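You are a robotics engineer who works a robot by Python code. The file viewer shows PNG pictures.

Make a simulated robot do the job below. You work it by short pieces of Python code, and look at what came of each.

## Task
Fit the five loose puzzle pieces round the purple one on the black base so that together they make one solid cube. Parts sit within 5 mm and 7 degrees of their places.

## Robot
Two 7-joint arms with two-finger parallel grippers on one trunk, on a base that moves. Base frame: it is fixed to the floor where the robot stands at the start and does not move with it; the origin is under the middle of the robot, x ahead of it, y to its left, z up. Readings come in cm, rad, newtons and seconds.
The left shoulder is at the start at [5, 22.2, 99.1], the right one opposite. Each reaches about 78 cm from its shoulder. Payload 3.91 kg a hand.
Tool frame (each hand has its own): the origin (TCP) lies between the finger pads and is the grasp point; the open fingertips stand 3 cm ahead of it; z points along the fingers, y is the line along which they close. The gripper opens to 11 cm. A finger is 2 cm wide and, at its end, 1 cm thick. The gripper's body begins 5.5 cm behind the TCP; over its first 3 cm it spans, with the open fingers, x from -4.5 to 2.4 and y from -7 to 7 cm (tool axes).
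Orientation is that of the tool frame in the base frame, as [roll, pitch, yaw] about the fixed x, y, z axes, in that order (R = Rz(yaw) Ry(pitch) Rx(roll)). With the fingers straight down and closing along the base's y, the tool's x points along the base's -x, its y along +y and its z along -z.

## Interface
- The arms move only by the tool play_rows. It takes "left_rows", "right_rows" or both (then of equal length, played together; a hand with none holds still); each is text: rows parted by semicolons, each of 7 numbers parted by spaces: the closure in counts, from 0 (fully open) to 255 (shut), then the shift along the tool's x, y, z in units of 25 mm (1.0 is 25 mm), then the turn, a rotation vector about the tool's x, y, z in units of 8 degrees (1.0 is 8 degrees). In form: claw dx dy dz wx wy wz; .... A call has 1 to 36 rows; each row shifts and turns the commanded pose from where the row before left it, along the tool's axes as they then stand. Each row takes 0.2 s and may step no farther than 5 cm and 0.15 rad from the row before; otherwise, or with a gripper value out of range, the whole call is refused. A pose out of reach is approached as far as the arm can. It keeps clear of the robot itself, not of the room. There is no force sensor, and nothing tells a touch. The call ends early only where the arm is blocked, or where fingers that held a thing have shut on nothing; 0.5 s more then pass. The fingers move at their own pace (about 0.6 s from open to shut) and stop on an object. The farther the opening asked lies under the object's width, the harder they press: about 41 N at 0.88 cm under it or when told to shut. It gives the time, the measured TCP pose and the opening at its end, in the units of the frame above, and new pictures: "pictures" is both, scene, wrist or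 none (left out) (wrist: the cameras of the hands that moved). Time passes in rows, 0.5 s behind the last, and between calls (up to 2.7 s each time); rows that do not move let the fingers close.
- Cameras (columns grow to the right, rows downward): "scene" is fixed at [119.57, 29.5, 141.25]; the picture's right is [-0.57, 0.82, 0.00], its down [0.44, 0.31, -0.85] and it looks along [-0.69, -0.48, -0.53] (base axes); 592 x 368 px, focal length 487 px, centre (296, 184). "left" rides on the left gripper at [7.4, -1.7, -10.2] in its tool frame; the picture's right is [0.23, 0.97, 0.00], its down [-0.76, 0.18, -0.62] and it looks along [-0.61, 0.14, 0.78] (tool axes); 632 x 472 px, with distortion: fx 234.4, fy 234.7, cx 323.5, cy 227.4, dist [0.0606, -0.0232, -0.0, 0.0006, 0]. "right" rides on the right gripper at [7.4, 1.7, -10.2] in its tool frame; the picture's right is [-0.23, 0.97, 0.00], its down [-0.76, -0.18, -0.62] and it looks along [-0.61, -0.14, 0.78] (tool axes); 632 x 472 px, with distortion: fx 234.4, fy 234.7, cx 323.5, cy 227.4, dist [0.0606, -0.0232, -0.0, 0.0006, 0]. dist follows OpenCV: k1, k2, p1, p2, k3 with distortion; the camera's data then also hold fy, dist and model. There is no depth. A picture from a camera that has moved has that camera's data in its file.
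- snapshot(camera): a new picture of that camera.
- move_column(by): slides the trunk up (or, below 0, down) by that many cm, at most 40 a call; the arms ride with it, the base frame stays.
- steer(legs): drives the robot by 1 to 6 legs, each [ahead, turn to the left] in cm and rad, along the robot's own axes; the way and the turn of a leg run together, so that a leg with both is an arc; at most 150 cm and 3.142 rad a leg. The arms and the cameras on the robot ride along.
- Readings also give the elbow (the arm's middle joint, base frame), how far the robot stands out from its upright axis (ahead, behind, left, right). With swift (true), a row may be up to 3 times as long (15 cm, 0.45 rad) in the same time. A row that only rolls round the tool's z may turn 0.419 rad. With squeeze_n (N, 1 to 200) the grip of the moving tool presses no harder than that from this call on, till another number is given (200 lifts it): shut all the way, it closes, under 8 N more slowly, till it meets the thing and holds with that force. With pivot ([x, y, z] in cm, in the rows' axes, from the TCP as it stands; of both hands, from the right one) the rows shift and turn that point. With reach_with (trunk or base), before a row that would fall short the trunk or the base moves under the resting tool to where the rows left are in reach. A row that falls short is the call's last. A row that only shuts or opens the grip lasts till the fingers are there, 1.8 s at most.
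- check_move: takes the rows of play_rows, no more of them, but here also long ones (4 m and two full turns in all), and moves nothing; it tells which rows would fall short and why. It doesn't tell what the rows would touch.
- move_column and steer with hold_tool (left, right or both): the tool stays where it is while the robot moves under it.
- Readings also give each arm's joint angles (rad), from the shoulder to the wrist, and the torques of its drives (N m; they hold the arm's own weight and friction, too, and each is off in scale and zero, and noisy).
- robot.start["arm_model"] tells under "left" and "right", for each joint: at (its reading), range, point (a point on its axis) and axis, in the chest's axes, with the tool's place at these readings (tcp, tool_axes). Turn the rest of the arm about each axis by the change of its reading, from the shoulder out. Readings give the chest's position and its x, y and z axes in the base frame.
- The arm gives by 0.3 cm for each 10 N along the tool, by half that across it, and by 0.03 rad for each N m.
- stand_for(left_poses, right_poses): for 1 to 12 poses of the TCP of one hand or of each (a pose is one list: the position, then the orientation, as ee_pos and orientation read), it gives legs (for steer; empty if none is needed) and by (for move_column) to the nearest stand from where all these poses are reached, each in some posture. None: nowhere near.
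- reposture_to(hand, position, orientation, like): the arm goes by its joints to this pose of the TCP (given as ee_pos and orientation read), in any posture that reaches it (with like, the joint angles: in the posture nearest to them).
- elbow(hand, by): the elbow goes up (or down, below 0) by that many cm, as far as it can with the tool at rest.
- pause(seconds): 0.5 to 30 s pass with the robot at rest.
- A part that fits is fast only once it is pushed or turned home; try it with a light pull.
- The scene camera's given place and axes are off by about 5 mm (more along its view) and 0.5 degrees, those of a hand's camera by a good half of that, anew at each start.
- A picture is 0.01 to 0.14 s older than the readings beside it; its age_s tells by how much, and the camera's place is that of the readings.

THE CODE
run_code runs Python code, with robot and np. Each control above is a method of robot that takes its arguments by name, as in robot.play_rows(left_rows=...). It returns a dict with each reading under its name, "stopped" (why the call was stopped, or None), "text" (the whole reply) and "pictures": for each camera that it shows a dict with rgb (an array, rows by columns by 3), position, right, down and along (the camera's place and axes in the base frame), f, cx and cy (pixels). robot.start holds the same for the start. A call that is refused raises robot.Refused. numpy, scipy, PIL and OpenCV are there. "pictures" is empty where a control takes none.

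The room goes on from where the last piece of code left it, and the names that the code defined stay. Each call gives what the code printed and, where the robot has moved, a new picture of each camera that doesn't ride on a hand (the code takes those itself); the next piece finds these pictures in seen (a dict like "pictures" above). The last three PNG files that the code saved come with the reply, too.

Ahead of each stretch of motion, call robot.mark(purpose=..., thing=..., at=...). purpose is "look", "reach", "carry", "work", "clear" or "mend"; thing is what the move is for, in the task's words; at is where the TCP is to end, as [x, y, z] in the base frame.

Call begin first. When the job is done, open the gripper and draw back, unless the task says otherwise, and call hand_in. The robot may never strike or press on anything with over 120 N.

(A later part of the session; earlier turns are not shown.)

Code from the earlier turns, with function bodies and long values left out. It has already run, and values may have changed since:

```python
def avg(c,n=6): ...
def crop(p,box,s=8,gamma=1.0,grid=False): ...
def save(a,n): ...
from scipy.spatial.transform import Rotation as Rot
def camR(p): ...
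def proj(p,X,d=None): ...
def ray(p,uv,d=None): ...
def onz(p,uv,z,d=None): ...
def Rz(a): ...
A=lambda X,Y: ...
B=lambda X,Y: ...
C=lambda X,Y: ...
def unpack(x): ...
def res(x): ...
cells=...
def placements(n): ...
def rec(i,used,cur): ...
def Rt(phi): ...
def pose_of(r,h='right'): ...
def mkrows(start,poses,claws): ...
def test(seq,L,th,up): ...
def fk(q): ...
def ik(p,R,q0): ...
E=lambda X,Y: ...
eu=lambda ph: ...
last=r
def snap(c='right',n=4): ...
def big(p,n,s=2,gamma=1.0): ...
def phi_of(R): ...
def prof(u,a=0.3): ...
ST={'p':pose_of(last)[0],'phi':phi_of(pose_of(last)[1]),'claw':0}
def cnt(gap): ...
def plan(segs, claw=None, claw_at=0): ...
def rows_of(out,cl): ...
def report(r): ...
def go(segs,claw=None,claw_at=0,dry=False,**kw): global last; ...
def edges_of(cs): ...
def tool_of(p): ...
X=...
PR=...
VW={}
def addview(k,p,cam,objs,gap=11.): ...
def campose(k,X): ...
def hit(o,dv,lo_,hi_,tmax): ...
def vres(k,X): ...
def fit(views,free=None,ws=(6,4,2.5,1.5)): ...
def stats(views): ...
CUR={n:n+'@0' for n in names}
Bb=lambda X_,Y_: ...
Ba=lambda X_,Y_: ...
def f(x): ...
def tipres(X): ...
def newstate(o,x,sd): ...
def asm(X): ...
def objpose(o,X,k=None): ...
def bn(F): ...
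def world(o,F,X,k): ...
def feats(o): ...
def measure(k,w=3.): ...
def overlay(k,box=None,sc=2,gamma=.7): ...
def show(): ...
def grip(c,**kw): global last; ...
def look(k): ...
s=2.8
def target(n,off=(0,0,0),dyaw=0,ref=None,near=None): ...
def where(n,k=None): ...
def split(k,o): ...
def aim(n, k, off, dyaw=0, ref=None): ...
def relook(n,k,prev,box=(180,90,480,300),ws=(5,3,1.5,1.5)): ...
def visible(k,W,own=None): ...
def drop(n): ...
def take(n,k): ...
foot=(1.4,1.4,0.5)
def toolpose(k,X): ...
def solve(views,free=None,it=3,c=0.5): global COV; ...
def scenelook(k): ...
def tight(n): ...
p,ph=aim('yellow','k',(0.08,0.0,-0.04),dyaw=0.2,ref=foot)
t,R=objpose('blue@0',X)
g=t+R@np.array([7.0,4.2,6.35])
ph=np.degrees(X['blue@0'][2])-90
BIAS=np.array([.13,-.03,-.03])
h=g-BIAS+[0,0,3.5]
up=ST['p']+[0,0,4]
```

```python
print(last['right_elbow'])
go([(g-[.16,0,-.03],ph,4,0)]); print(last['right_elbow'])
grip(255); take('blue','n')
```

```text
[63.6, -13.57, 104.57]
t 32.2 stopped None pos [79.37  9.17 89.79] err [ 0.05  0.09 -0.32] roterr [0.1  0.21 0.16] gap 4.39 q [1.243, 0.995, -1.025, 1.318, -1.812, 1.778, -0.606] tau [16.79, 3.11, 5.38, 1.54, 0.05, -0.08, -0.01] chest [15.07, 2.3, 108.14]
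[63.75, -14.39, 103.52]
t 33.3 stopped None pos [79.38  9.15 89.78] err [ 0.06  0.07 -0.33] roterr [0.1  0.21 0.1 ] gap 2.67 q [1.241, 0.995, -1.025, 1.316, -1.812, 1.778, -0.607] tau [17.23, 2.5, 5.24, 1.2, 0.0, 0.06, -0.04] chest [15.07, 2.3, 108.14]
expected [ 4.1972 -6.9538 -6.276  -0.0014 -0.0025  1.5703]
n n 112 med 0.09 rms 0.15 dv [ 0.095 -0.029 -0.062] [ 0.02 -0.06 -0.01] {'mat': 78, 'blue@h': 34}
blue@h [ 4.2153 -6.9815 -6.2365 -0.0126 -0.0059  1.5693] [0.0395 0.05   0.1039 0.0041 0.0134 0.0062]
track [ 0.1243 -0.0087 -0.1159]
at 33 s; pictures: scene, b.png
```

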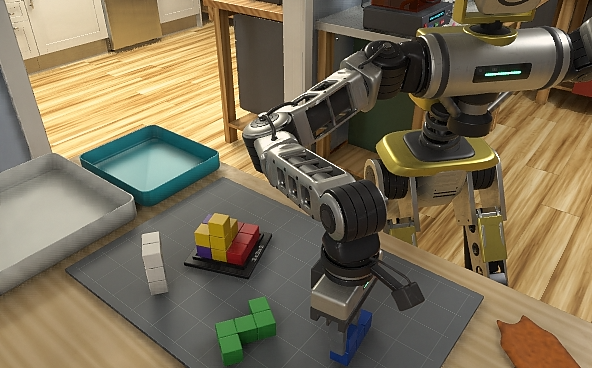

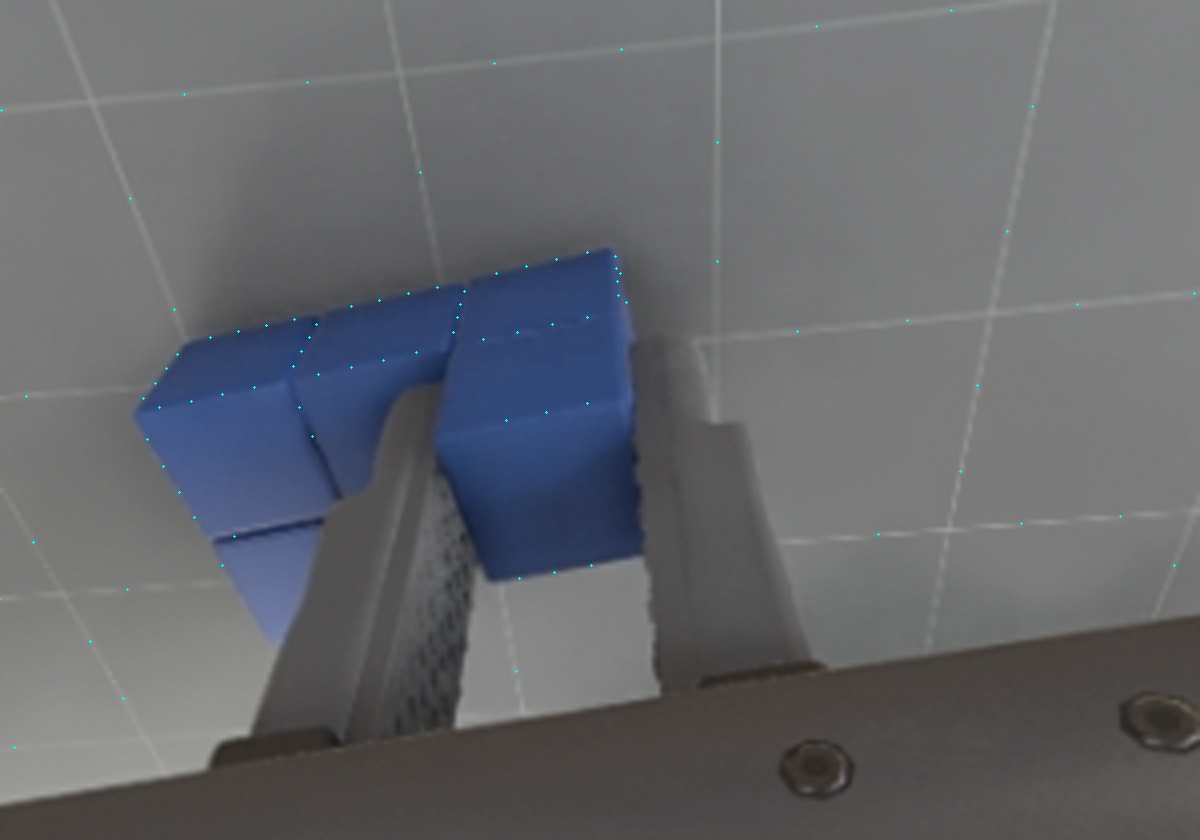

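```python
def boxpts(l,h,n=6):
    g=np.stack(np.meshgrid(*[np.linspace(a,b,n) for a,b in zip(l,h)]),-1).reshape(-1,3); return g
def clearance(segs,held=None,gap=None):
    gap=last['right_finger_gap'] if gap is None else gap; g=gap/2
    pts=[boxpts((-1,g,-3),(1,g+1,0)),boxpts((-1,-g-1,-3),(1,-g,0)),boxpts((-1.2,g,-.5),(1.2,g+1.7,5.5)),boxpts((-1.2,-g-1.7,-.5),(1.2,-g,5.5)),boxpts((-2.4,-7.5,5),(4.5,7.5,8),10),boxpts((-10,-1,7.5),(-5,4.5,12))]
    if held:
        x=X[CUR[held]]; R=Rot.from_euler('xyz',x[3:]).as_matrix(); pts+=[boxpts(np.array(c)*s,np.array(c)*s+s)@R.T+x[:3] for c in cells[held]]
    pts=np.vstack(pts); out,_=plan(segs); out=[(ST['p'],ST['phi'])]+out; res=[]
    for (p0,f0),(p1,f1) in zip(out,out[1:]):
        best=(99,'')
        for u in(.25,.5,.75,1):
            W=pts@Rz(np.radians(f0+(f1-f0)*u)).T+p0+(p1-p0)*u
            for n,o in CUR.items():
                if n==held: continue
                t,R=objpose(o,X); L=(W-t)@R
                for c in cells[n]:
                    q=np.abs(L-(np.array(c)+.5)*s)-s/2; dd=(np.linalg.norm(np.maximum(q,0),axis=1)+np.minimum(q.max(1),0)).min(); best=min(best,(round(float(dd),2),n[0]))
        res.append('%s%s'%best)
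    print(' '.join(res),'| step',max(np.linalg.norm(b[0]-a[0]) for a,b in zip(out,out[1:])).round(2),np.radians(max(abs(b[1]-a[1]) for a,b in zip(out,out[1:]))).round(3))
    return min(float(r[:-1]) for r in res)
PR['yellow@p']=(np.array([5.67,2.8,0,0,0,0.007]),np.array([.1,.1,.03,.005,.005,.02]))
BIAS=np.array([.13,-.04,0])
p,ph=target('blue',(-0.5,0.7,0.9)); p=p-BIAS
up=ST['p']+[0,0,7.3]
segs=[(up,ST['phi'],5,0),([p[0],p[1],up[2]],ph,9,3),(p,ph,4,1)]
assert clearance(segs,'blue')>0.3
robot.mark(purpose='carry',thing='blue puzzle piece',at=target('blue')[0].round(1).tolist())
go(segs); relook('blue','o','n'); scenelook('o')
fit(['o','so','sm'],['v_o','blue@h','yellow@p'],ws=(2,1.5,1.5)); stats(['o','so']); show(); where('blue','o'); where('yellow')
save(overlay('so',(175,190,285,285),10),'a.png'); save(overlay('o',(180,90,480,300),4),'b.png')
```

```text
8.23g 8.23g 8.06g 7.11g 5.86g 5.14g 4.84g 3.68y 1.25y 1.11y 0.82y 0.51y 0.51y 0.51y | step 3.94 0.037
t 36.4 stopped None pos [ 72.45 -14.72  94.36] err [ 0.08  0.04 -0.1 ] roterr [-0.08 -0.12  0.03] gap 2.67 q [1.223, 1.847, -1.134, 1.834, -1.457, 1.644, -1.073] tau [4.4, 4.21, 5.97, 0.07, -0.04, -0.04, -0.01] chest [15.07, 2.3, 108.08]
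o n 169 med 0.12 rms 0.34 dv [0.085 0.166 0.013] [-0.06  0.06 -0.05] {'mat': 71, 'base': 12, 'purple@p': 3, 'red@p': 2, 'green@0': 38, 'white@0': 6, 'yellow@p': 4, 'blue@h': 33}
blue@h [ 4.1979 -6.9447 -6.2067 -0.0094 -0.01    1.5717] [0.0399 0.0531 0.1082 0.0049 0.0134 0.0063]
blue rot [-0.74 -0.6   0.1 ]
   [0 1 1] [-0.41   0.649  1.026]
   [0 2 1] [-0.414  0.649  0.99 ]
   [1 2 1] [-0.415  0.654  1.019]
   [2 2 1] [-0.415  0.658  1.049]
   [2 2 2] [-0.444  0.695  1.048]
track [ 0.2008 -0.0678  0.0674]
o n 169 med 0.13 rms 0.32 dv [0.1   0.165 0.015] [-0.06  0.04 -0.07] {'mat': 71, 'base': 12, 'purple@p': 3, 'red@p': 2, 'green@0': 38, 'white@0': 6, 'yellow@p': 4, 'blue@h': 33}
so n 345 med 0.1 rms 0.29 dv [0. 0. 0.] [0. 0. 0.] {'mat': 171, 'base': 40, 'purple@p': 3, 'red@p': 13, 'green@0': 53, 'white@0': 32, 'yellow@p': 19, 'blue@h': 14}
yellow@p [ 5.5843  2.7725  0.0135  0.0003 -0.0013  0.0007] [0.0405 0.0308 0.0232 0.0038 0.0042 0.0068]
blue@h [ 4.1881 -6.9751 -6.2014 -0.0077 -0.0006  1.5672] [0.0382 0.0491 0.1061 0.0046 0.0102 0.0047]
blue rot [-0.63 -0.03 -0.16]
   [0 1 1] [-0.413  0.647  1.021]
   [0 2 1] [-0.405  0.647  0.99 ]
   [1 2 1] [-0.405  0.64   0.991]
   [2 2 1] [-0.405  0.632  0.993]
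   [2 2 2] [-0.407  0.663  0.993]
yellow rot [ 0.02 -0.08  0.04]
   [2 1 0] [-0.019 -0.027  0.016]
   [2 1 1] [-0.022 -0.028  0.016]
   [2 1 2] [-0.026 -0.029  0.016]
   [1 1 1] [-0.022 -0.03   0.012]
   [2 0 1] [-0.02  -0.028  0.015]
at 36 s; pictures: scene, a.png, b.png
```

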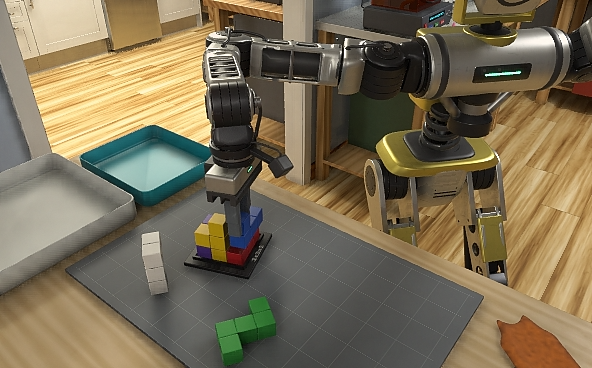

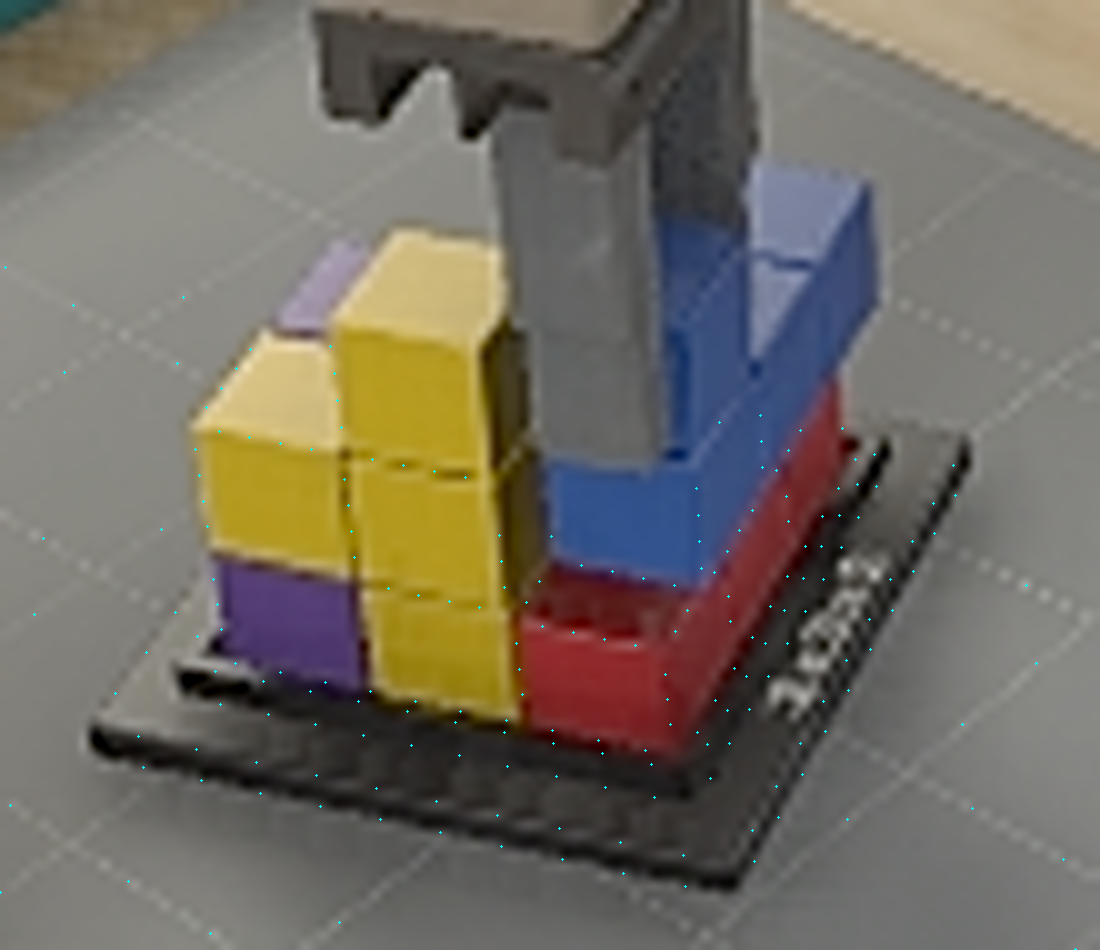

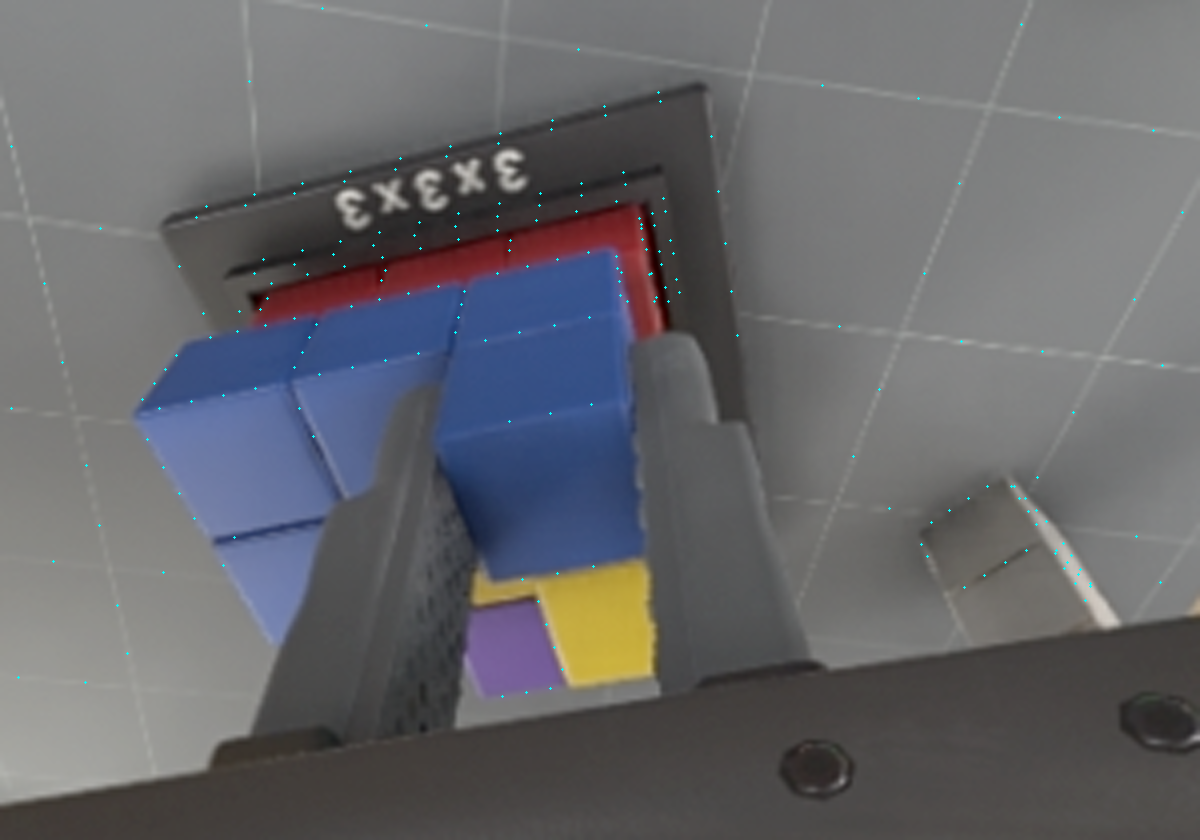

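```python
tight('blue')
p1,ph=aim('blue','o',(0.0,0.07,0.3),dyaw=0.2); p2,ph=aim('blue','o',(0.0,0.07,0.0),dyaw=0.2)
go([(p1,ph,3,0),(p2,ph,3,1)]); relook('blue','p','o',ws=(4,2,1.5,1.5))
```

```text
t 37.5 stopped None pos [ 72.97 -15.36  93.51] err [ 0.05 -0.19  0.05] roterr [-0.19  0.03  0.13] gap 2.67 q [1.211, 1.845, -1.155, 1.81, -1.464, 1.613, -1.107] tau [3.46, 3.53, 5.55, -0.36, 0.08, 0.02, -0.05] chest [15.05, 2.3, 108.08]
p n 157 med 0.13 rms 0.35 dv [-0.01   0.055  0.012] [-0.    0.04 -0.03] {'mat': 69, 'base': 10, 'red@p': 3, 'green@0': 32, 'white@0': 6, 'yellow@p': 4, 'blue@h': 33}
blue@h [ 4.1773 -6.9515 -6.1489 -0.0096 -0.0011  1.5673] [0.025  0.0409 0.0665 0.0031 0.0037 0.0026]
blue rot [-0.71 -0.08  0.3 ]
   [0 1 1] [-0.012  0.037  0.117]
   [0 2 1] [-0.026  0.037  0.082]
   [1 2 1] [-0.026  0.051  0.086]
   [2 2 1] [-0.026  0.066  0.09 ]
   [2 2 2] [-0.03   0.101  0.089]
track [ 0.1724 -0.1058  0.1114]
at 38 s; pictures: scene, b.png
```

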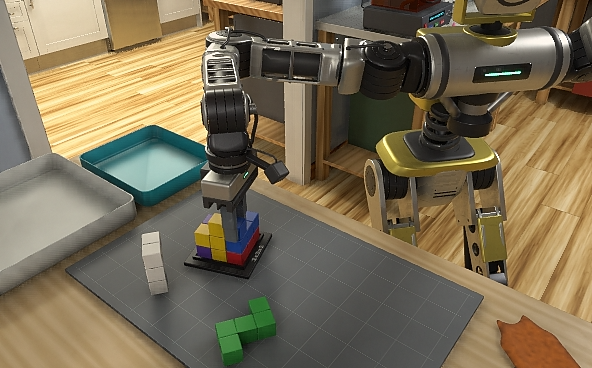

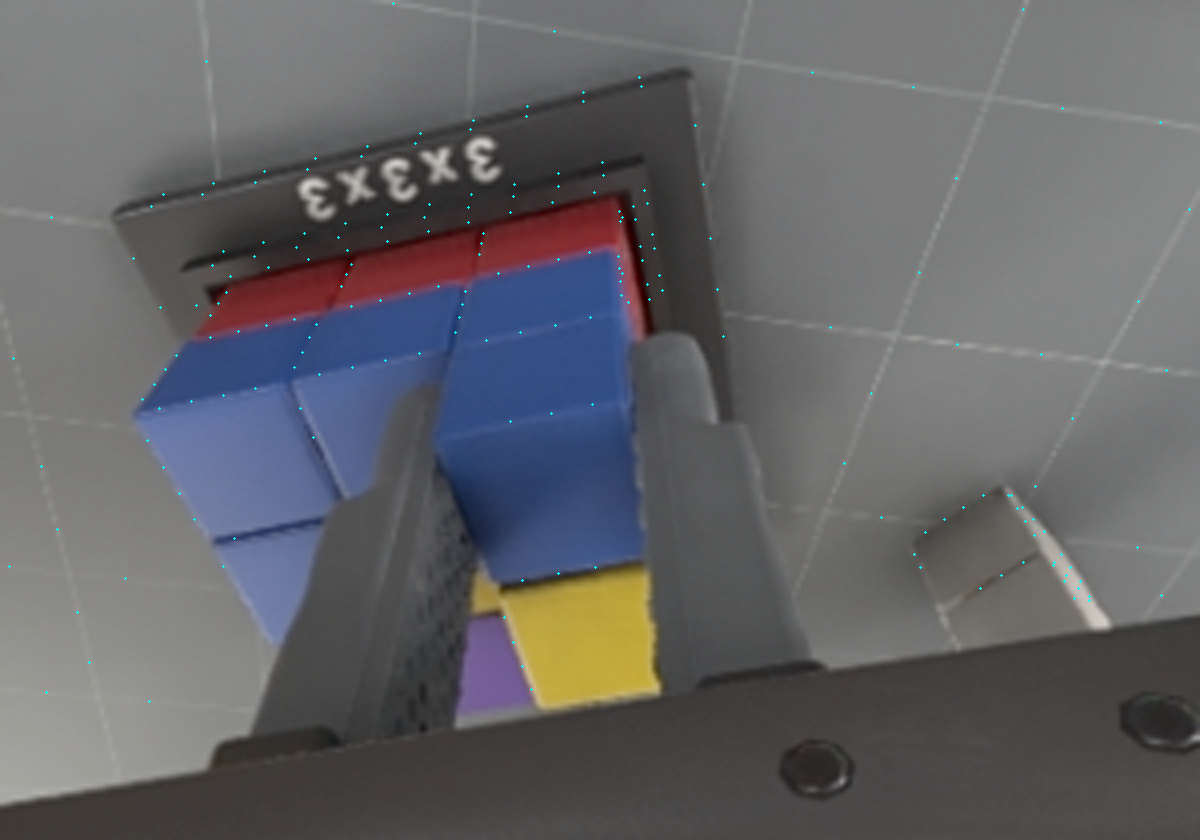

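```python
t,R=objpose('white@0',X); g=t+R@np.array([1.35,1.4,9.15]); ph=np.degrees(X['white@0'][2])-180; print(g,ph)
a,T=asm(X); q=a+T@np.array([1.4,1.4,9.15]); tg,Rg=objpose('green@0',X); gg=tg+Rg@np.array([4.2,4.2,3.6]); qc=a+T@np.array([4.2,4.2,9.2])
zz=lambda v:np.array([0,0,v])
ps=[(ST['p']+zz(4),ST['phi']),(g+zz(4),ph),(g,ph),(g+zz(7.5),ph),(q+zz(7),-252.3),(q,-252.3),(q+zz(4),-252.3),(gg+zz(9),-126.6),(gg,-126.6),(gg+zz(10.5),-126.6),(qc+zz(4),-162.3),(qc,-162.3),(qc+zz(10),-162.3)]
c=robot.check_move(right_rows=rows_of(ps,100))['text']; print(c); assert 'every row' in c
robot.mark(purpose='clear',thing='blue puzzle piece',at=(ST['p']+[0,0,4]).round(1).tolist())
grip(cnt(4.4)); drop('blue')
robot.mark(purpose='reach',thing='white puzzle piece',at=g.round(1).tolist())
BIAS=np.array([.15,-.04,0])
h=g-BIAS+[0,0,3.8]; up=ST['p']+[0,0,3.7]
segs=[(up,ST['phi'],4,0),(h,ph,11,1)]
assert clearance(segs)>0.3
go(segs)
look('q'); fit(['q'],['v_q'],ws=(4,2,1.5)); scenelook('q'); fit(['q','sq'],['v_q','white@0','blue@p'],ws=(2,1.5,1.5)); stats(['q','sq']); show(); where('blue'); print('track',toolpose('q',X)[0]-ST['p'],last['right_elbow'])
save(overlay('q'),'a.png'); save(overlay('q',(240,90,420,240),6),'b.png')
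```

```text
[ 84.8817 -22.2196  92.8801] -130.19574882269532
every row is in reach
t 38.1 stopped None pos [ 73.13 -15.16  93.37] err [ 0.21  0.01 -0.09] roterr [-0.23  0.14  0.13] gap 4.37 q [1.21, 1.845, -1.159, 1.81, -1.463, 1.611, -1.107] tau [4.57, 4.43, 5.6, 0.21, -0.07, -0.1, 0.01] chest [14.96, 2.33, 108.11]
0.5b 0.56b 0.56b 1.04b 1.24b 1.16y 1.1y 1.03y 1.0y 1.36y 1.64w 1.59w 1.57w 1.62w | step 1.78 0.132
t 41.2 stopped None pos [ 84.86 -22.13  96.59] err [ 0.13  0.05 -0.09] roterr [-0.03  0.14  0.16] gap 4.37 q [1.211, 1.532, -0.895, 1.058, -1.742, 1.838, -0.581] tau [8.06, 4.52, 4.85, 0.92, 0.13, -0.12, 0.02] chest [14.97, 2.33, 108.11]
q n 198 med 0.12 rms 0.33 dv [0.146 0.128 0.034] [-0.06  0.01 -0.06] {'mat': 83, 'base': 23, 'red@p': 3, 'green@0': 22, 'white@0': 32, 'yellow@p': 10, 'blue@p': 25}
sq n 366 med 0.11 rms 0.29 dv [0. 0. 0.] [0. 0. 0.] {'mat': 175, 'base': 41, 'purple@p': 4, 'red@p': 8, 'green@0': 53, 'white@0': 24, 'yellow@p': 18, 'blue@p': 43}
white@0 [ 85.0736 -24.1546   0.8679] [0.019  0.0135 0.0064]
blue@p [-0.0672  2.7848  2.7783  0.0002 -0.0014  0.0039] [0.0281 0.026  0.0339 0.0053 0.0034 0.0042]
blue rot [ 0.01 -0.08  0.23]
   [0 1 1] [-0.075 -0.01  -0.019]
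   [0 2 1] [-0.086 -0.01  -0.019]
   [1 2 1] [-0.086  0.001 -0.015]
   [2 2 1] [-0.086  0.012 -0.011]
   [2 2 2] [-0.09   0.012 -0.011]
track [ 0.1242 -0.0686 -0.0271] [57.28, -28.69, 108.44]
at 41 s; pictures: scene, a.png, b.png
```

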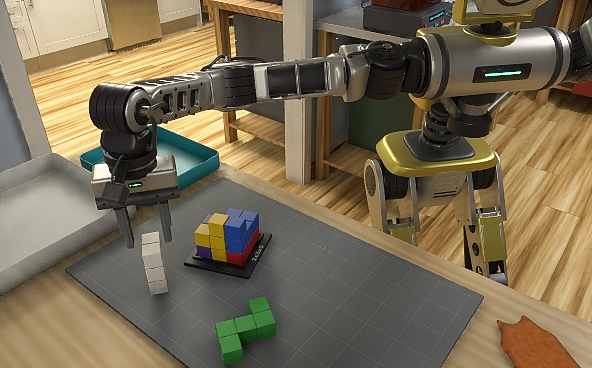

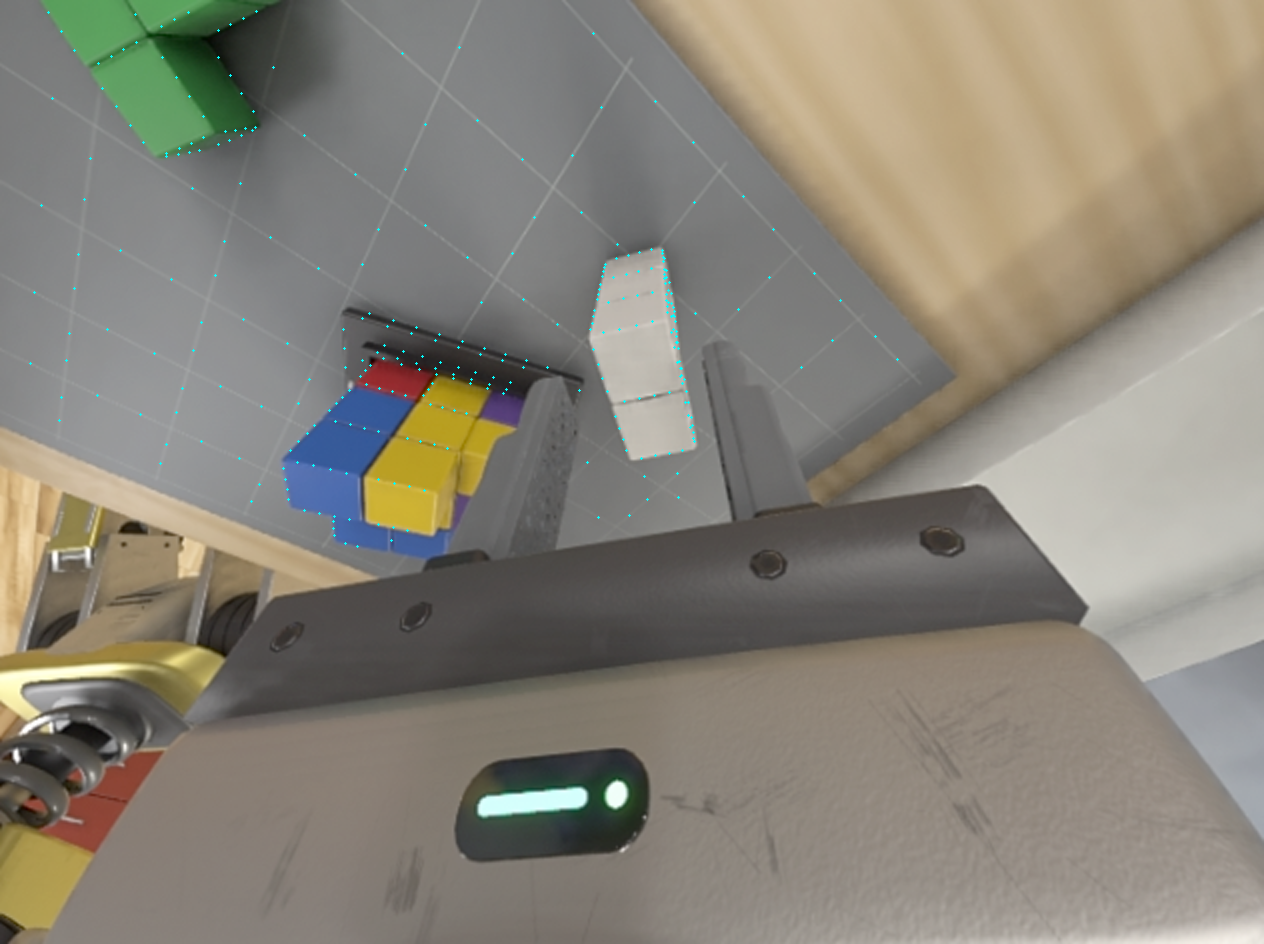

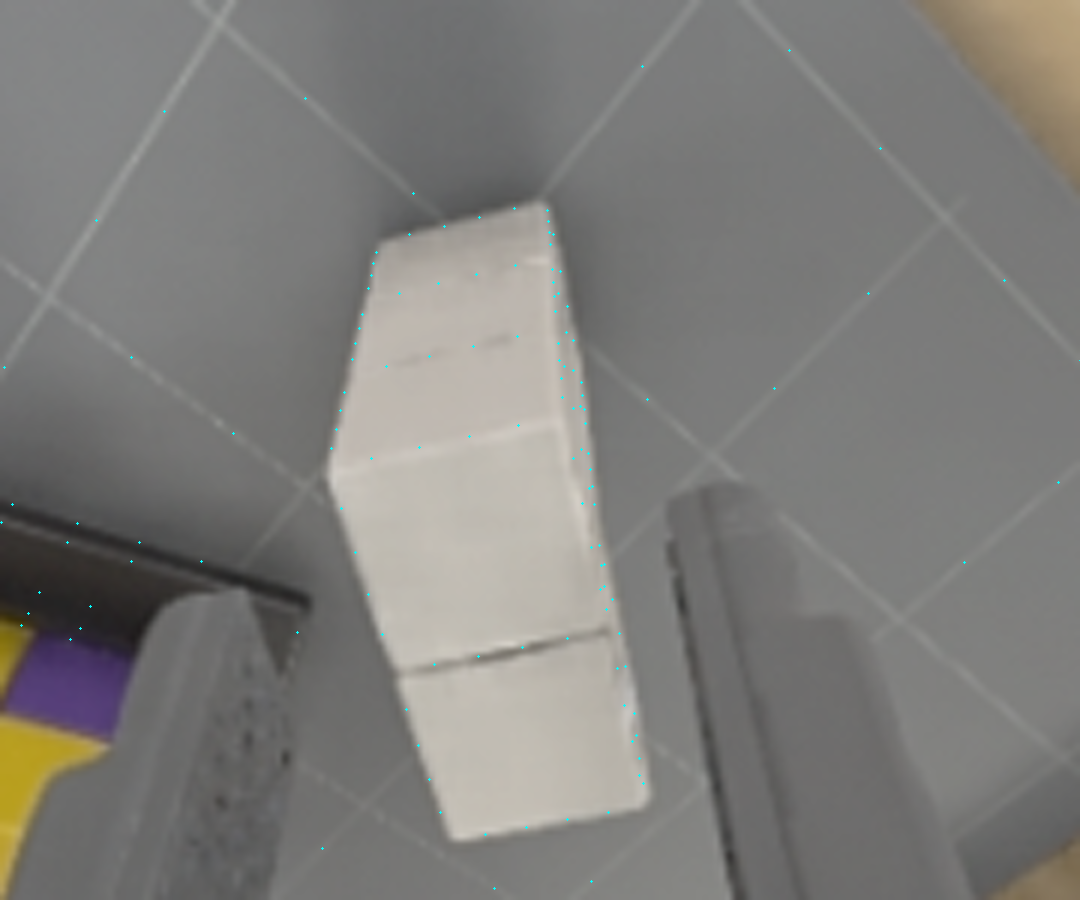

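```python
t,R=objpose('white@0',X); g=t+R@np.array([1.35,1.4,9.15])
go([(g-[.13,-.05,-.05],ph,4,0)])
grip(255); take('white','r')
```

```text
t 42.4 stopped None pos [ 84.88 -22.3   92.82] err [ 0.13 -0.13 -0.11] roterr [-0.02  0.06  0.16] gap 4.37 q [1.112, 1.569, -0.969, 1.091, -1.639, 1.698, -0.562] tau [7.05, 6.28, 4.82, 0.94, 0.1, -0.09, 0.0] chest [14.97, 2.33, 108.12]
t 43.7 stopped None pos [ 84.92 -22.27  92.83] err [ 0.17 -0.1  -0.1 ] roterr [-0.07  0.1   0.16] gap 2.73 q [1.114, 1.566, -0.965, 1.086, -1.642, 1.702, -0.562] tau [7.57, 6.22, 4.97, 0.95, 0.14, -0.06, -0.06] chest [14.96, 2.33, 108.12]
expected [ 1.3433  1.3473 -9.2453 -0.     -0.001   3.1374]
r n 150 med 0.13 rms 0.45 dv [ 0.063 -0.032 -0.086] [-0.05  0.07  0.04] {'mat': 65, 'base': 23, 'red@p': 3, 'green@0': 16, 'yellow@p': 9, 'blue@p': 16, 'white@h': 18}
white@h [ 1.3158  1.3818 -9.2265 -0.0015 -0.0127  3.1472] [0.0508 0.0513 0.1438 0.0083 0.0048 0.0113]
track [ 0.1644 -0.0834  0.0449]
at 44 s; pictures: scene, b.png
```

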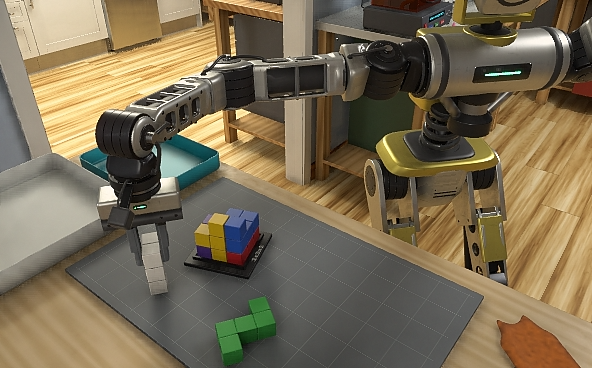

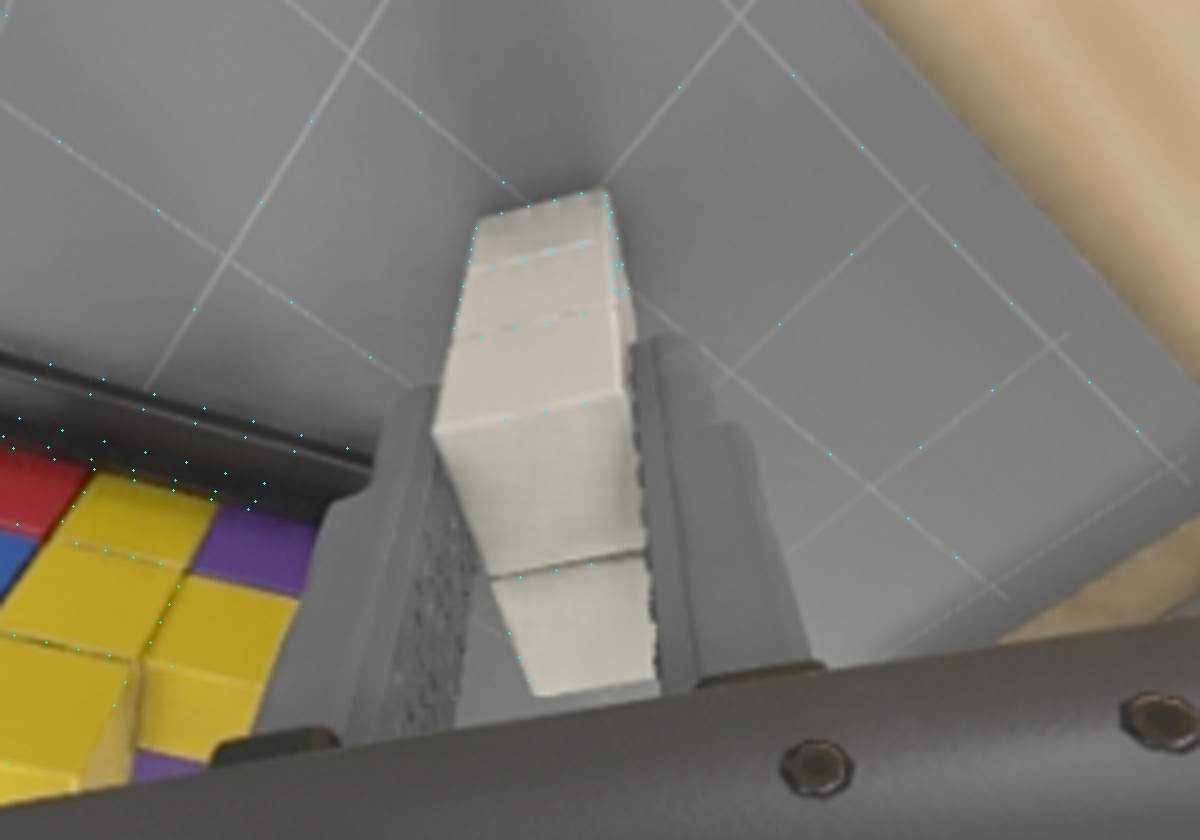

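```python
scenelook('r'); PR['white@h']=(PR['white@h'][0],np.array([.2,.2,.04,.01,.01,.01]))
fit(['r','sr'],['v_r','white@h'],ws=(2,1.5,1.5)); stats(['r','sr']); show()
tight('white')
BIAS=np.array([.13,-.04,0])
p,ph=target('white',(-0.6,-0.6,1.4),ref=foot,near=-252); p=p-BIAS; print(p,ph)
up=ST['p']+[0,0,7.4]
segs=[(up,ST['phi'],6,0),([p[0],p[1],up[2]],ph,21,4),(p,ph,6,2)]
assert clearance(segs,'white')>0.3
robot.mark(purpose='carry',thing='white puzzle piece',at=target('white',near=-252)[0].round(1).tolist())
go(segs); relook('white','t','r'); scenelook('t')
fit(['t','st'],['v_t','white@h'],ws=(2,1.5,1.5)); stats(['t','st']); show(); where('white','t')
save(overlay('st',(175,190,285,285),10),'a.png'); save(overlay('t',(180,90,480,300),4),'b.png')
```

```text
r n 152 med 0.13 rms 0.45 dv [ 0.065 -0.03  -0.09 ] [-0.05  0.07  0.04] {'mat': 65, 'base': 23, 'red@p': 3, 'green@0': 16, 'yellow@p': 10, 'blue@p': 16, 'white@h': 19}
sr n 338 med 0.1 rms 0.32 dv [0. 0. 0.] [0. 0. 0.] {'mat': 167, 'base': 39, 'purple@p': 1, 'red@p': 12, 'green@0': 53, 'yellow@p': 11, 'blue@p': 43, 'white@h': 12}
white@h [ 1.3236  1.3703 -9.2333  0.0006 -0.0121  3.1412] [0.0238 0.0295 0.0348 0.0051 0.003  0.0067]
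[ 68.9973 -23.0047  95.1193] -252.31694643462316
5.17y 5.17y 5.36y 5.84y 5.44y 4.92y 4.2y 3.37y 2.48y 1.71y 1.1y 0.98y 0.98y 0.98p 0.98p 0.98p 0.99p 0.99p 0.99p 0.99p 1.01p 0.85b 0.51b 0.5b 0.48b 0.47b 0.47b | step 1.78 0.145
t 49.4 stopped None pos [ 69.09 -23.12  94.98] err [ 0.09 -0.12 -0.14] roterr [-0.19  0.03  0.07] gap 2.66 q [1.189, 2.129, -1.197, 1.883, -1.37, 1.553, 1.843] tau [0.52, 3.99, 5.45, -0.32, -0.15, -0.04, 0.0] chest [15.01, 2.37, 108.24]
t n 162 med 0.11 rms 0.25 dv [ 0.017 -0.027 -0.112] [-0.01  0.11 -0.04] {'mat': 88, 'base': 6, 'purple@p': 12, 'green@0': 19, 'yellow@p': 18, 'blue@p': 1, 'white@h': 18}
white@h [ 1.2979  1.3531 -9.1887  0.0009 -0.0138  3.1419] [0.0394 0.0303 0.1001 0.0033 0.0029 0.0036]
white rot [-0.86  0.02  0.21]
   [0 0 0] [-0.577 -0.654  1.419]
   [0 0 1] [-0.577 -0.612  1.419]
   [0 0 2] [-0.576 -0.57   1.418]
   [0 1 2] [-0.586 -0.57   1.377]
track [ 0.154  -0.0674 -0.0284]
t n 163 med 0.11 rms 0.25 dv [ 0.012 -0.032 -0.115] [-0.02  0.12 -0.04] {'mat': 88, 'base': 6, 'purple@p': 12, 'green@0': 19, 'yellow@p': 18, 'blue@p': 1, 'white@h': 19}
st n 401 med 0.11 rms 0.3 dv [0. 0. 0.] [0. 0. 0.] {'mat': 194, 'base': 41, 'purple@p': 7, 'red@p': 12, 'green@0': 53, 'yellow@p': 28, 'blue@p': 42, 'white@h': 24}
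white@h [ 1.2824  1.3616 -9.1507  0.0004 -0.0125  3.1412] [0.0201 0.021  0.0288 0.0031 0.0023 0.0034]
white rot [-0.77  0.05  0.18]
   [0 0 0] [-0.584 -0.674  1.455]
   [0 0 1] [-0.582 -0.637  1.455]
   [0 0 2] [-0.58  -0.599  1.455]
   [0 1 2] [-0.589 -0.599  1.417]
at 49 s; pictures: scene, a.png, b.png
```

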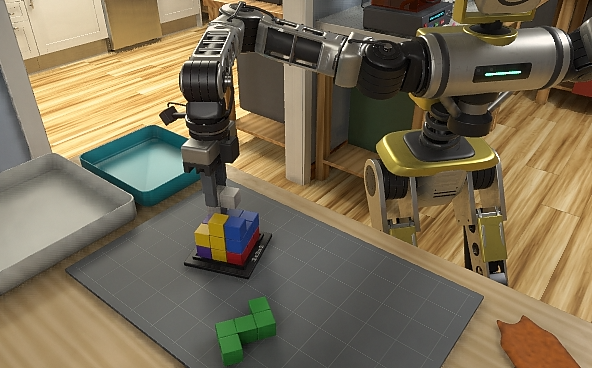

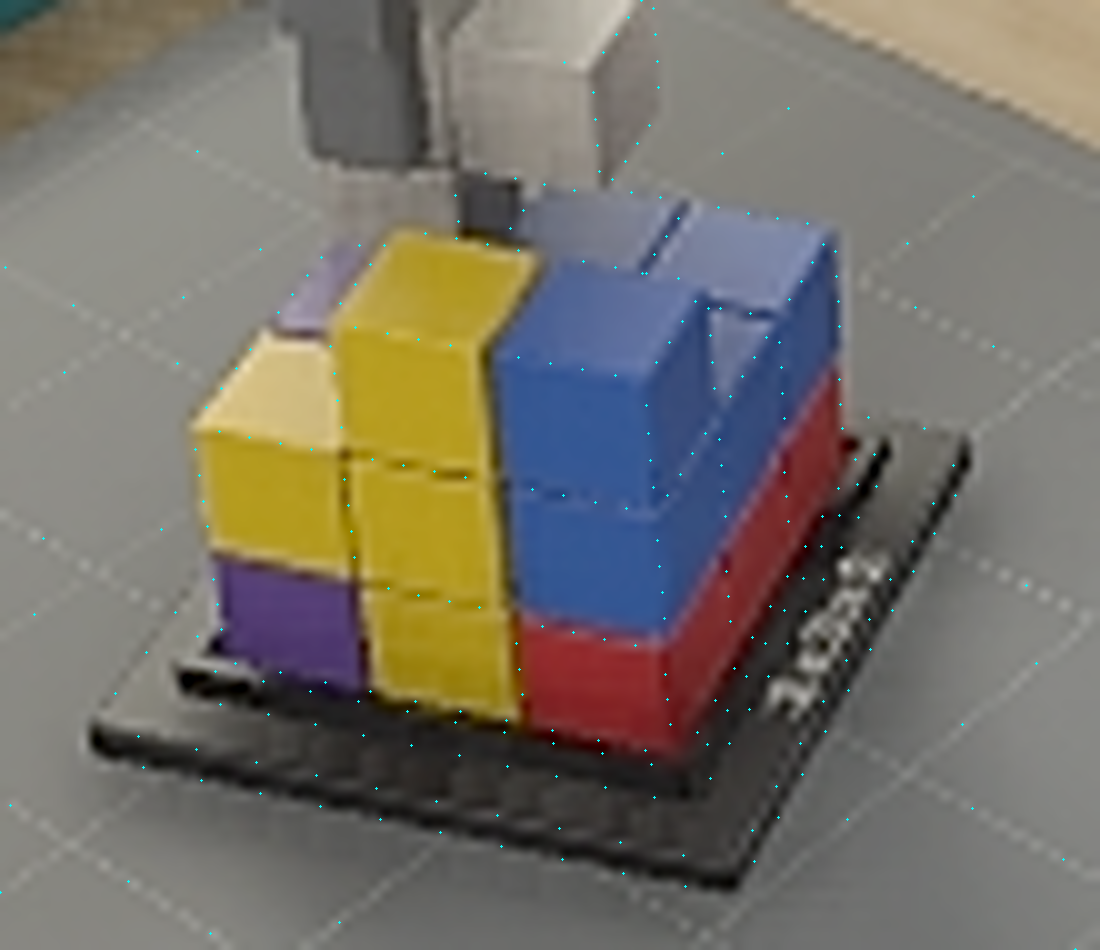

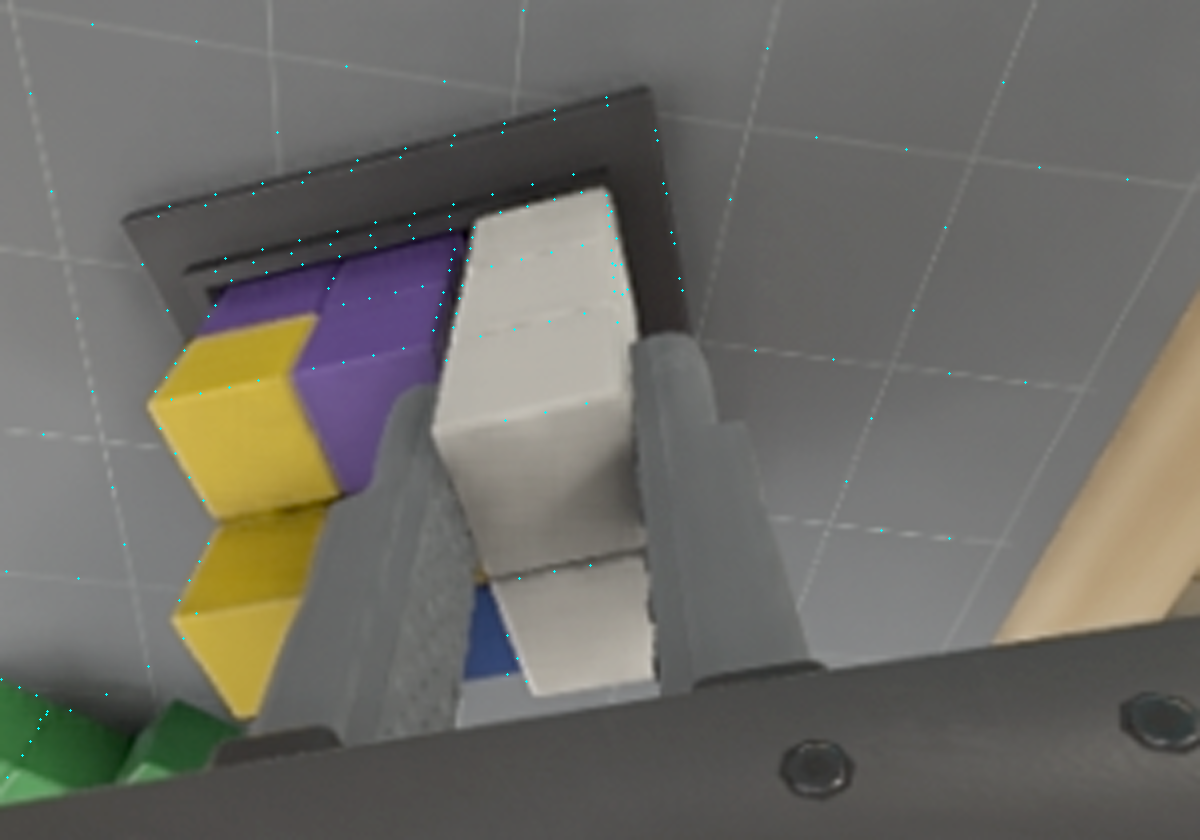

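```python
VW['sr']['objs']=list(VW['r']['objs']); VW['so']['objs']=list(VW['o']['objs']); VW['si']['objs']=list(VW['i']['objs'])
def split(k,o):
    o2=o+'_'+k; X[o2]=X[o].copy(); PR[o2]=PR[o]
    for kk in(k,'s'+k):
        if kk in VW: VW[kk]['objs']=[o2 if q==o else q for q in VW[kk]['objs']]
fit(list(VW),ws=(1.5,1.5)); 
for q in['s','e','zt','hb','z0','base','bs','cam_right','green@0']: print(q,X[q])
for n in['purple','red','yellow','blue']: where(n)
where('white','t')
tight('white')
p,ph=aim('white','t',(-0.13,-0.13,0.95),dyaw=0.3,ref=foot); print(p-ST['p'])
assert np.linalg.norm(p-ST['p'])<1.1
go([(p,ph,3,0)]); relook('white','u','t',ws=(2,1.5,1.5))
```

```text
s [2.7973]
e [0.0549]
zt [83.74]
hb [0.7537]
z0 [-0.0227]
base [ 71.3615 -18.798    0.3101]
bs [5.9116 4.7429 4.4735 0.677  1.4547]
cam_right [ 0.3878 -0.0788 -0.1214  0.0051 -0.0038  0.0016]
green@0 [ 85.2528 -10.0752   0.9339]
purple rot [ 0.   -0.09  0.17]
   [1 0 0] [ 0.04  -0.036  0.006]
   [2 0 0] [ 0.04  -0.028  0.011]
   [1 0 1] [ 0.036 -0.036  0.006]
red rot [ 0.01 -0.14  0.22]
   [0 2 0] [ 0.076 -0.004  0.026]
   [1 2 0] [0.076 0.006 0.033]
   [2 2 0] [0.076 0.017 0.039]
   [0 1 0] [ 0.087 -0.004  0.026]
   [1 1 0] [0.087 0.006 0.032]
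yellow rot [-0.01  0.06  0.01]
   [2 1 0] [-0.019 -0.028  0.012]
   [2 1 1] [-0.016 -0.027  0.012]
   [2 1 2] [-0.013 -0.027  0.012]
   [1 1 1] [-0.016 -0.027  0.015]
   [2 0 1] [-0.015 -0.027  0.012]
blue rot [-0.02 -0.14  0.07]
   [0 1 1] [-0.059 -0.007 -0.026]
   [0 2 1] [-0.063 -0.007 -0.027]
   [1 2 1] [-0.063 -0.003 -0.02 ]
   [2 2 1] [-0.063  0.    -0.013]
   [2 2 2] [-0.07   0.001 -0.013]
white rot [-0.77  0.03  0.09]
   [0 0 0] [-0.574 -0.672  1.457]
   [0 0 1] [-0.572 -0.634  1.457]
   [0 0 2] [-0.571 -0.597  1.457]
   [0 1 2] [-0.575 -0.597  1.419]
[ 0.2532  0.6633 -0.5076]
t 50.5 stopped None pos [ 69.45 -22.4   94.61] err [ 0.2  -0.06 -0.  ] roterr [-0.19  0.03 -0.15] gap 2.66 q [1.182, 2.108, -1.201, 1.883, -1.375, 1.543, 1.864] tau [-0.09, 4.03, 5.98, -0.49, 0.0, 0.15, -0.02] chest [15.02, 2.38, 108.23]
u n 155 med 0.11 rms 0.22 dv [0.065 0.059 0.034] [-0.04 -0.03 -0.01] {'mat': 84, 'base': 7, 'purple@p': 7, 'green@0': 20, 'yellow@p': 18, 'white@h': 19}
white@h [ 1.2542  1.3816 -9.122   0.0011 -0.0139  3.1424] [0.0392 0.03   0.0998 0.0032 0.0029 0.0036]
white rot [-0.85  0.01  0.13]
   [0 0 0] [-0.098 -0.165  1.036]
   [0 0 1] [-0.098 -0.123  1.036]
   [0 0 2] [-0.097 -0.081  1.036]
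   [0 1 2] [-0.103 -0.082  0.994]
track [ 0.2101 -0.0355  0.0193]
at 50 s; pictures: scene, b.png
```

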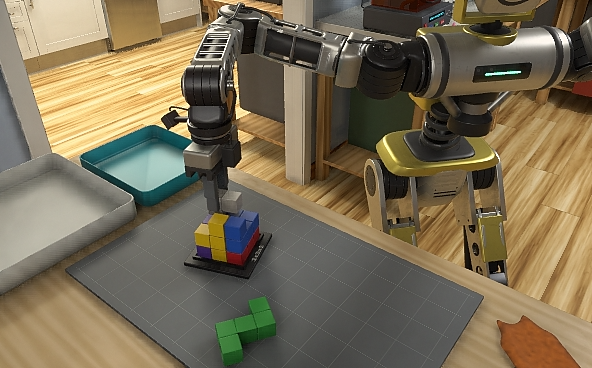

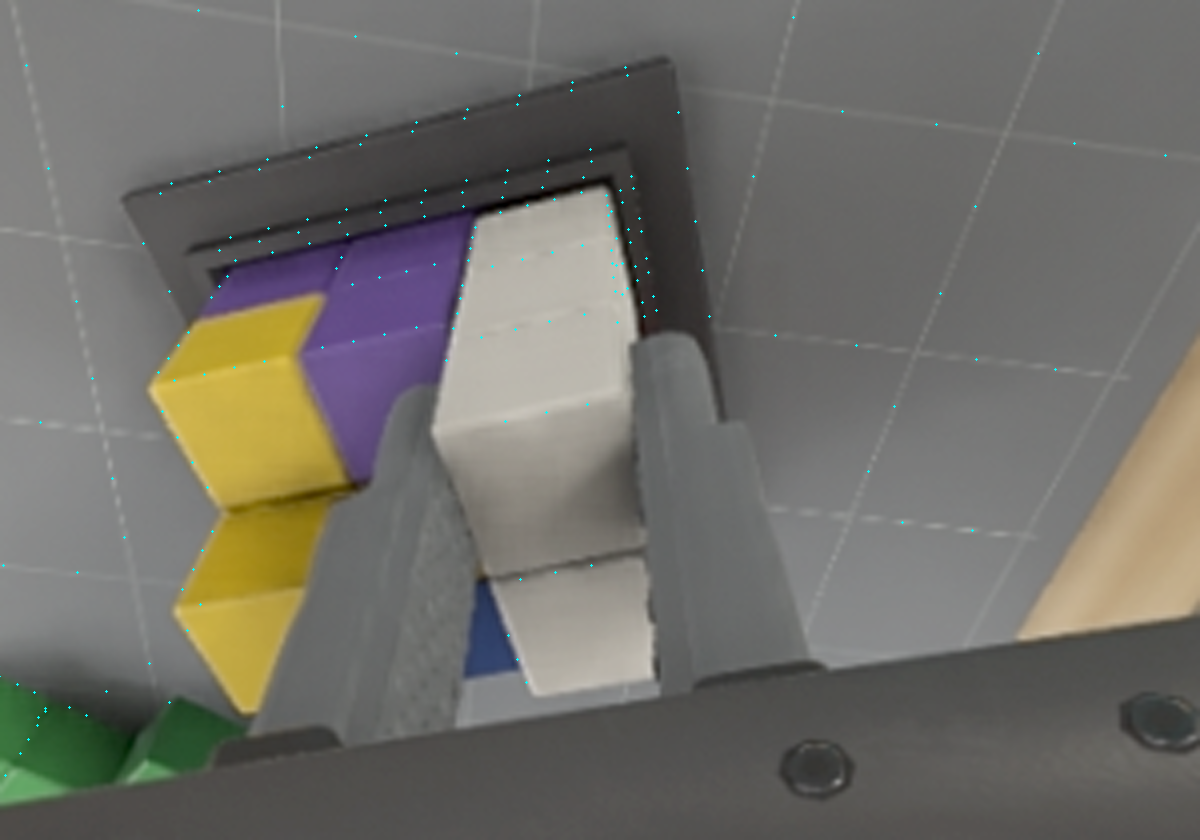

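```python
p,ph=aim('white','u',(-0.14,-0.14,0.02),dyaw=0.3,ref=foot); print(p-ST['p'])
go([(p,ph,4,0)]); relook('white','w','u',ws=(3,2,1.5,1.5))
```

```text
[-0.0519  0.0232 -1.0164]
t 51.6 stopped None pos [ 69.29 -22.29  93.61] err [0.09 0.03 0.01] roterr [ 0.05 -0.14 -0.26] gap 2.66 q [1.18, 2.112, -1.23, 1.892, -1.384, 1.504, 1.862] tau [-0.89, 4.18, 4.2, -0.06, -0.11, 0.78, -0.01] chest [15.0, 2.4, 108.23]
w n 151 med 0.11 rms 0.27 dv [-0.054 -0.006 -0.098] [-0.03  0.01 -0.  ] {'mat': 83, 'base': 13, 'purple@p': 6, 'green@0': 17, 'yellow@p': 18, 'blue@p': 1, 'white@h': 13}
white@h [ 1.2715  1.374  -9.1405  0.0015 -0.0133  3.1424] [0.0633 0.0386 0.1121 0.0034 0.0035 0.0037]
white rot [-0.73 -0.37  0.13]
   [0 0 0] [-0.05  -0.072  0.112]
   [0 0 1] [-0.068 -0.036  0.112]
   [0 0 2] [-0.086 -0.     0.111]
   [0 1 2] [-0.092 -0.     0.075]
track [0.236  0.0016 0.1299]
at 52 s; pictures: scene, b.png
```

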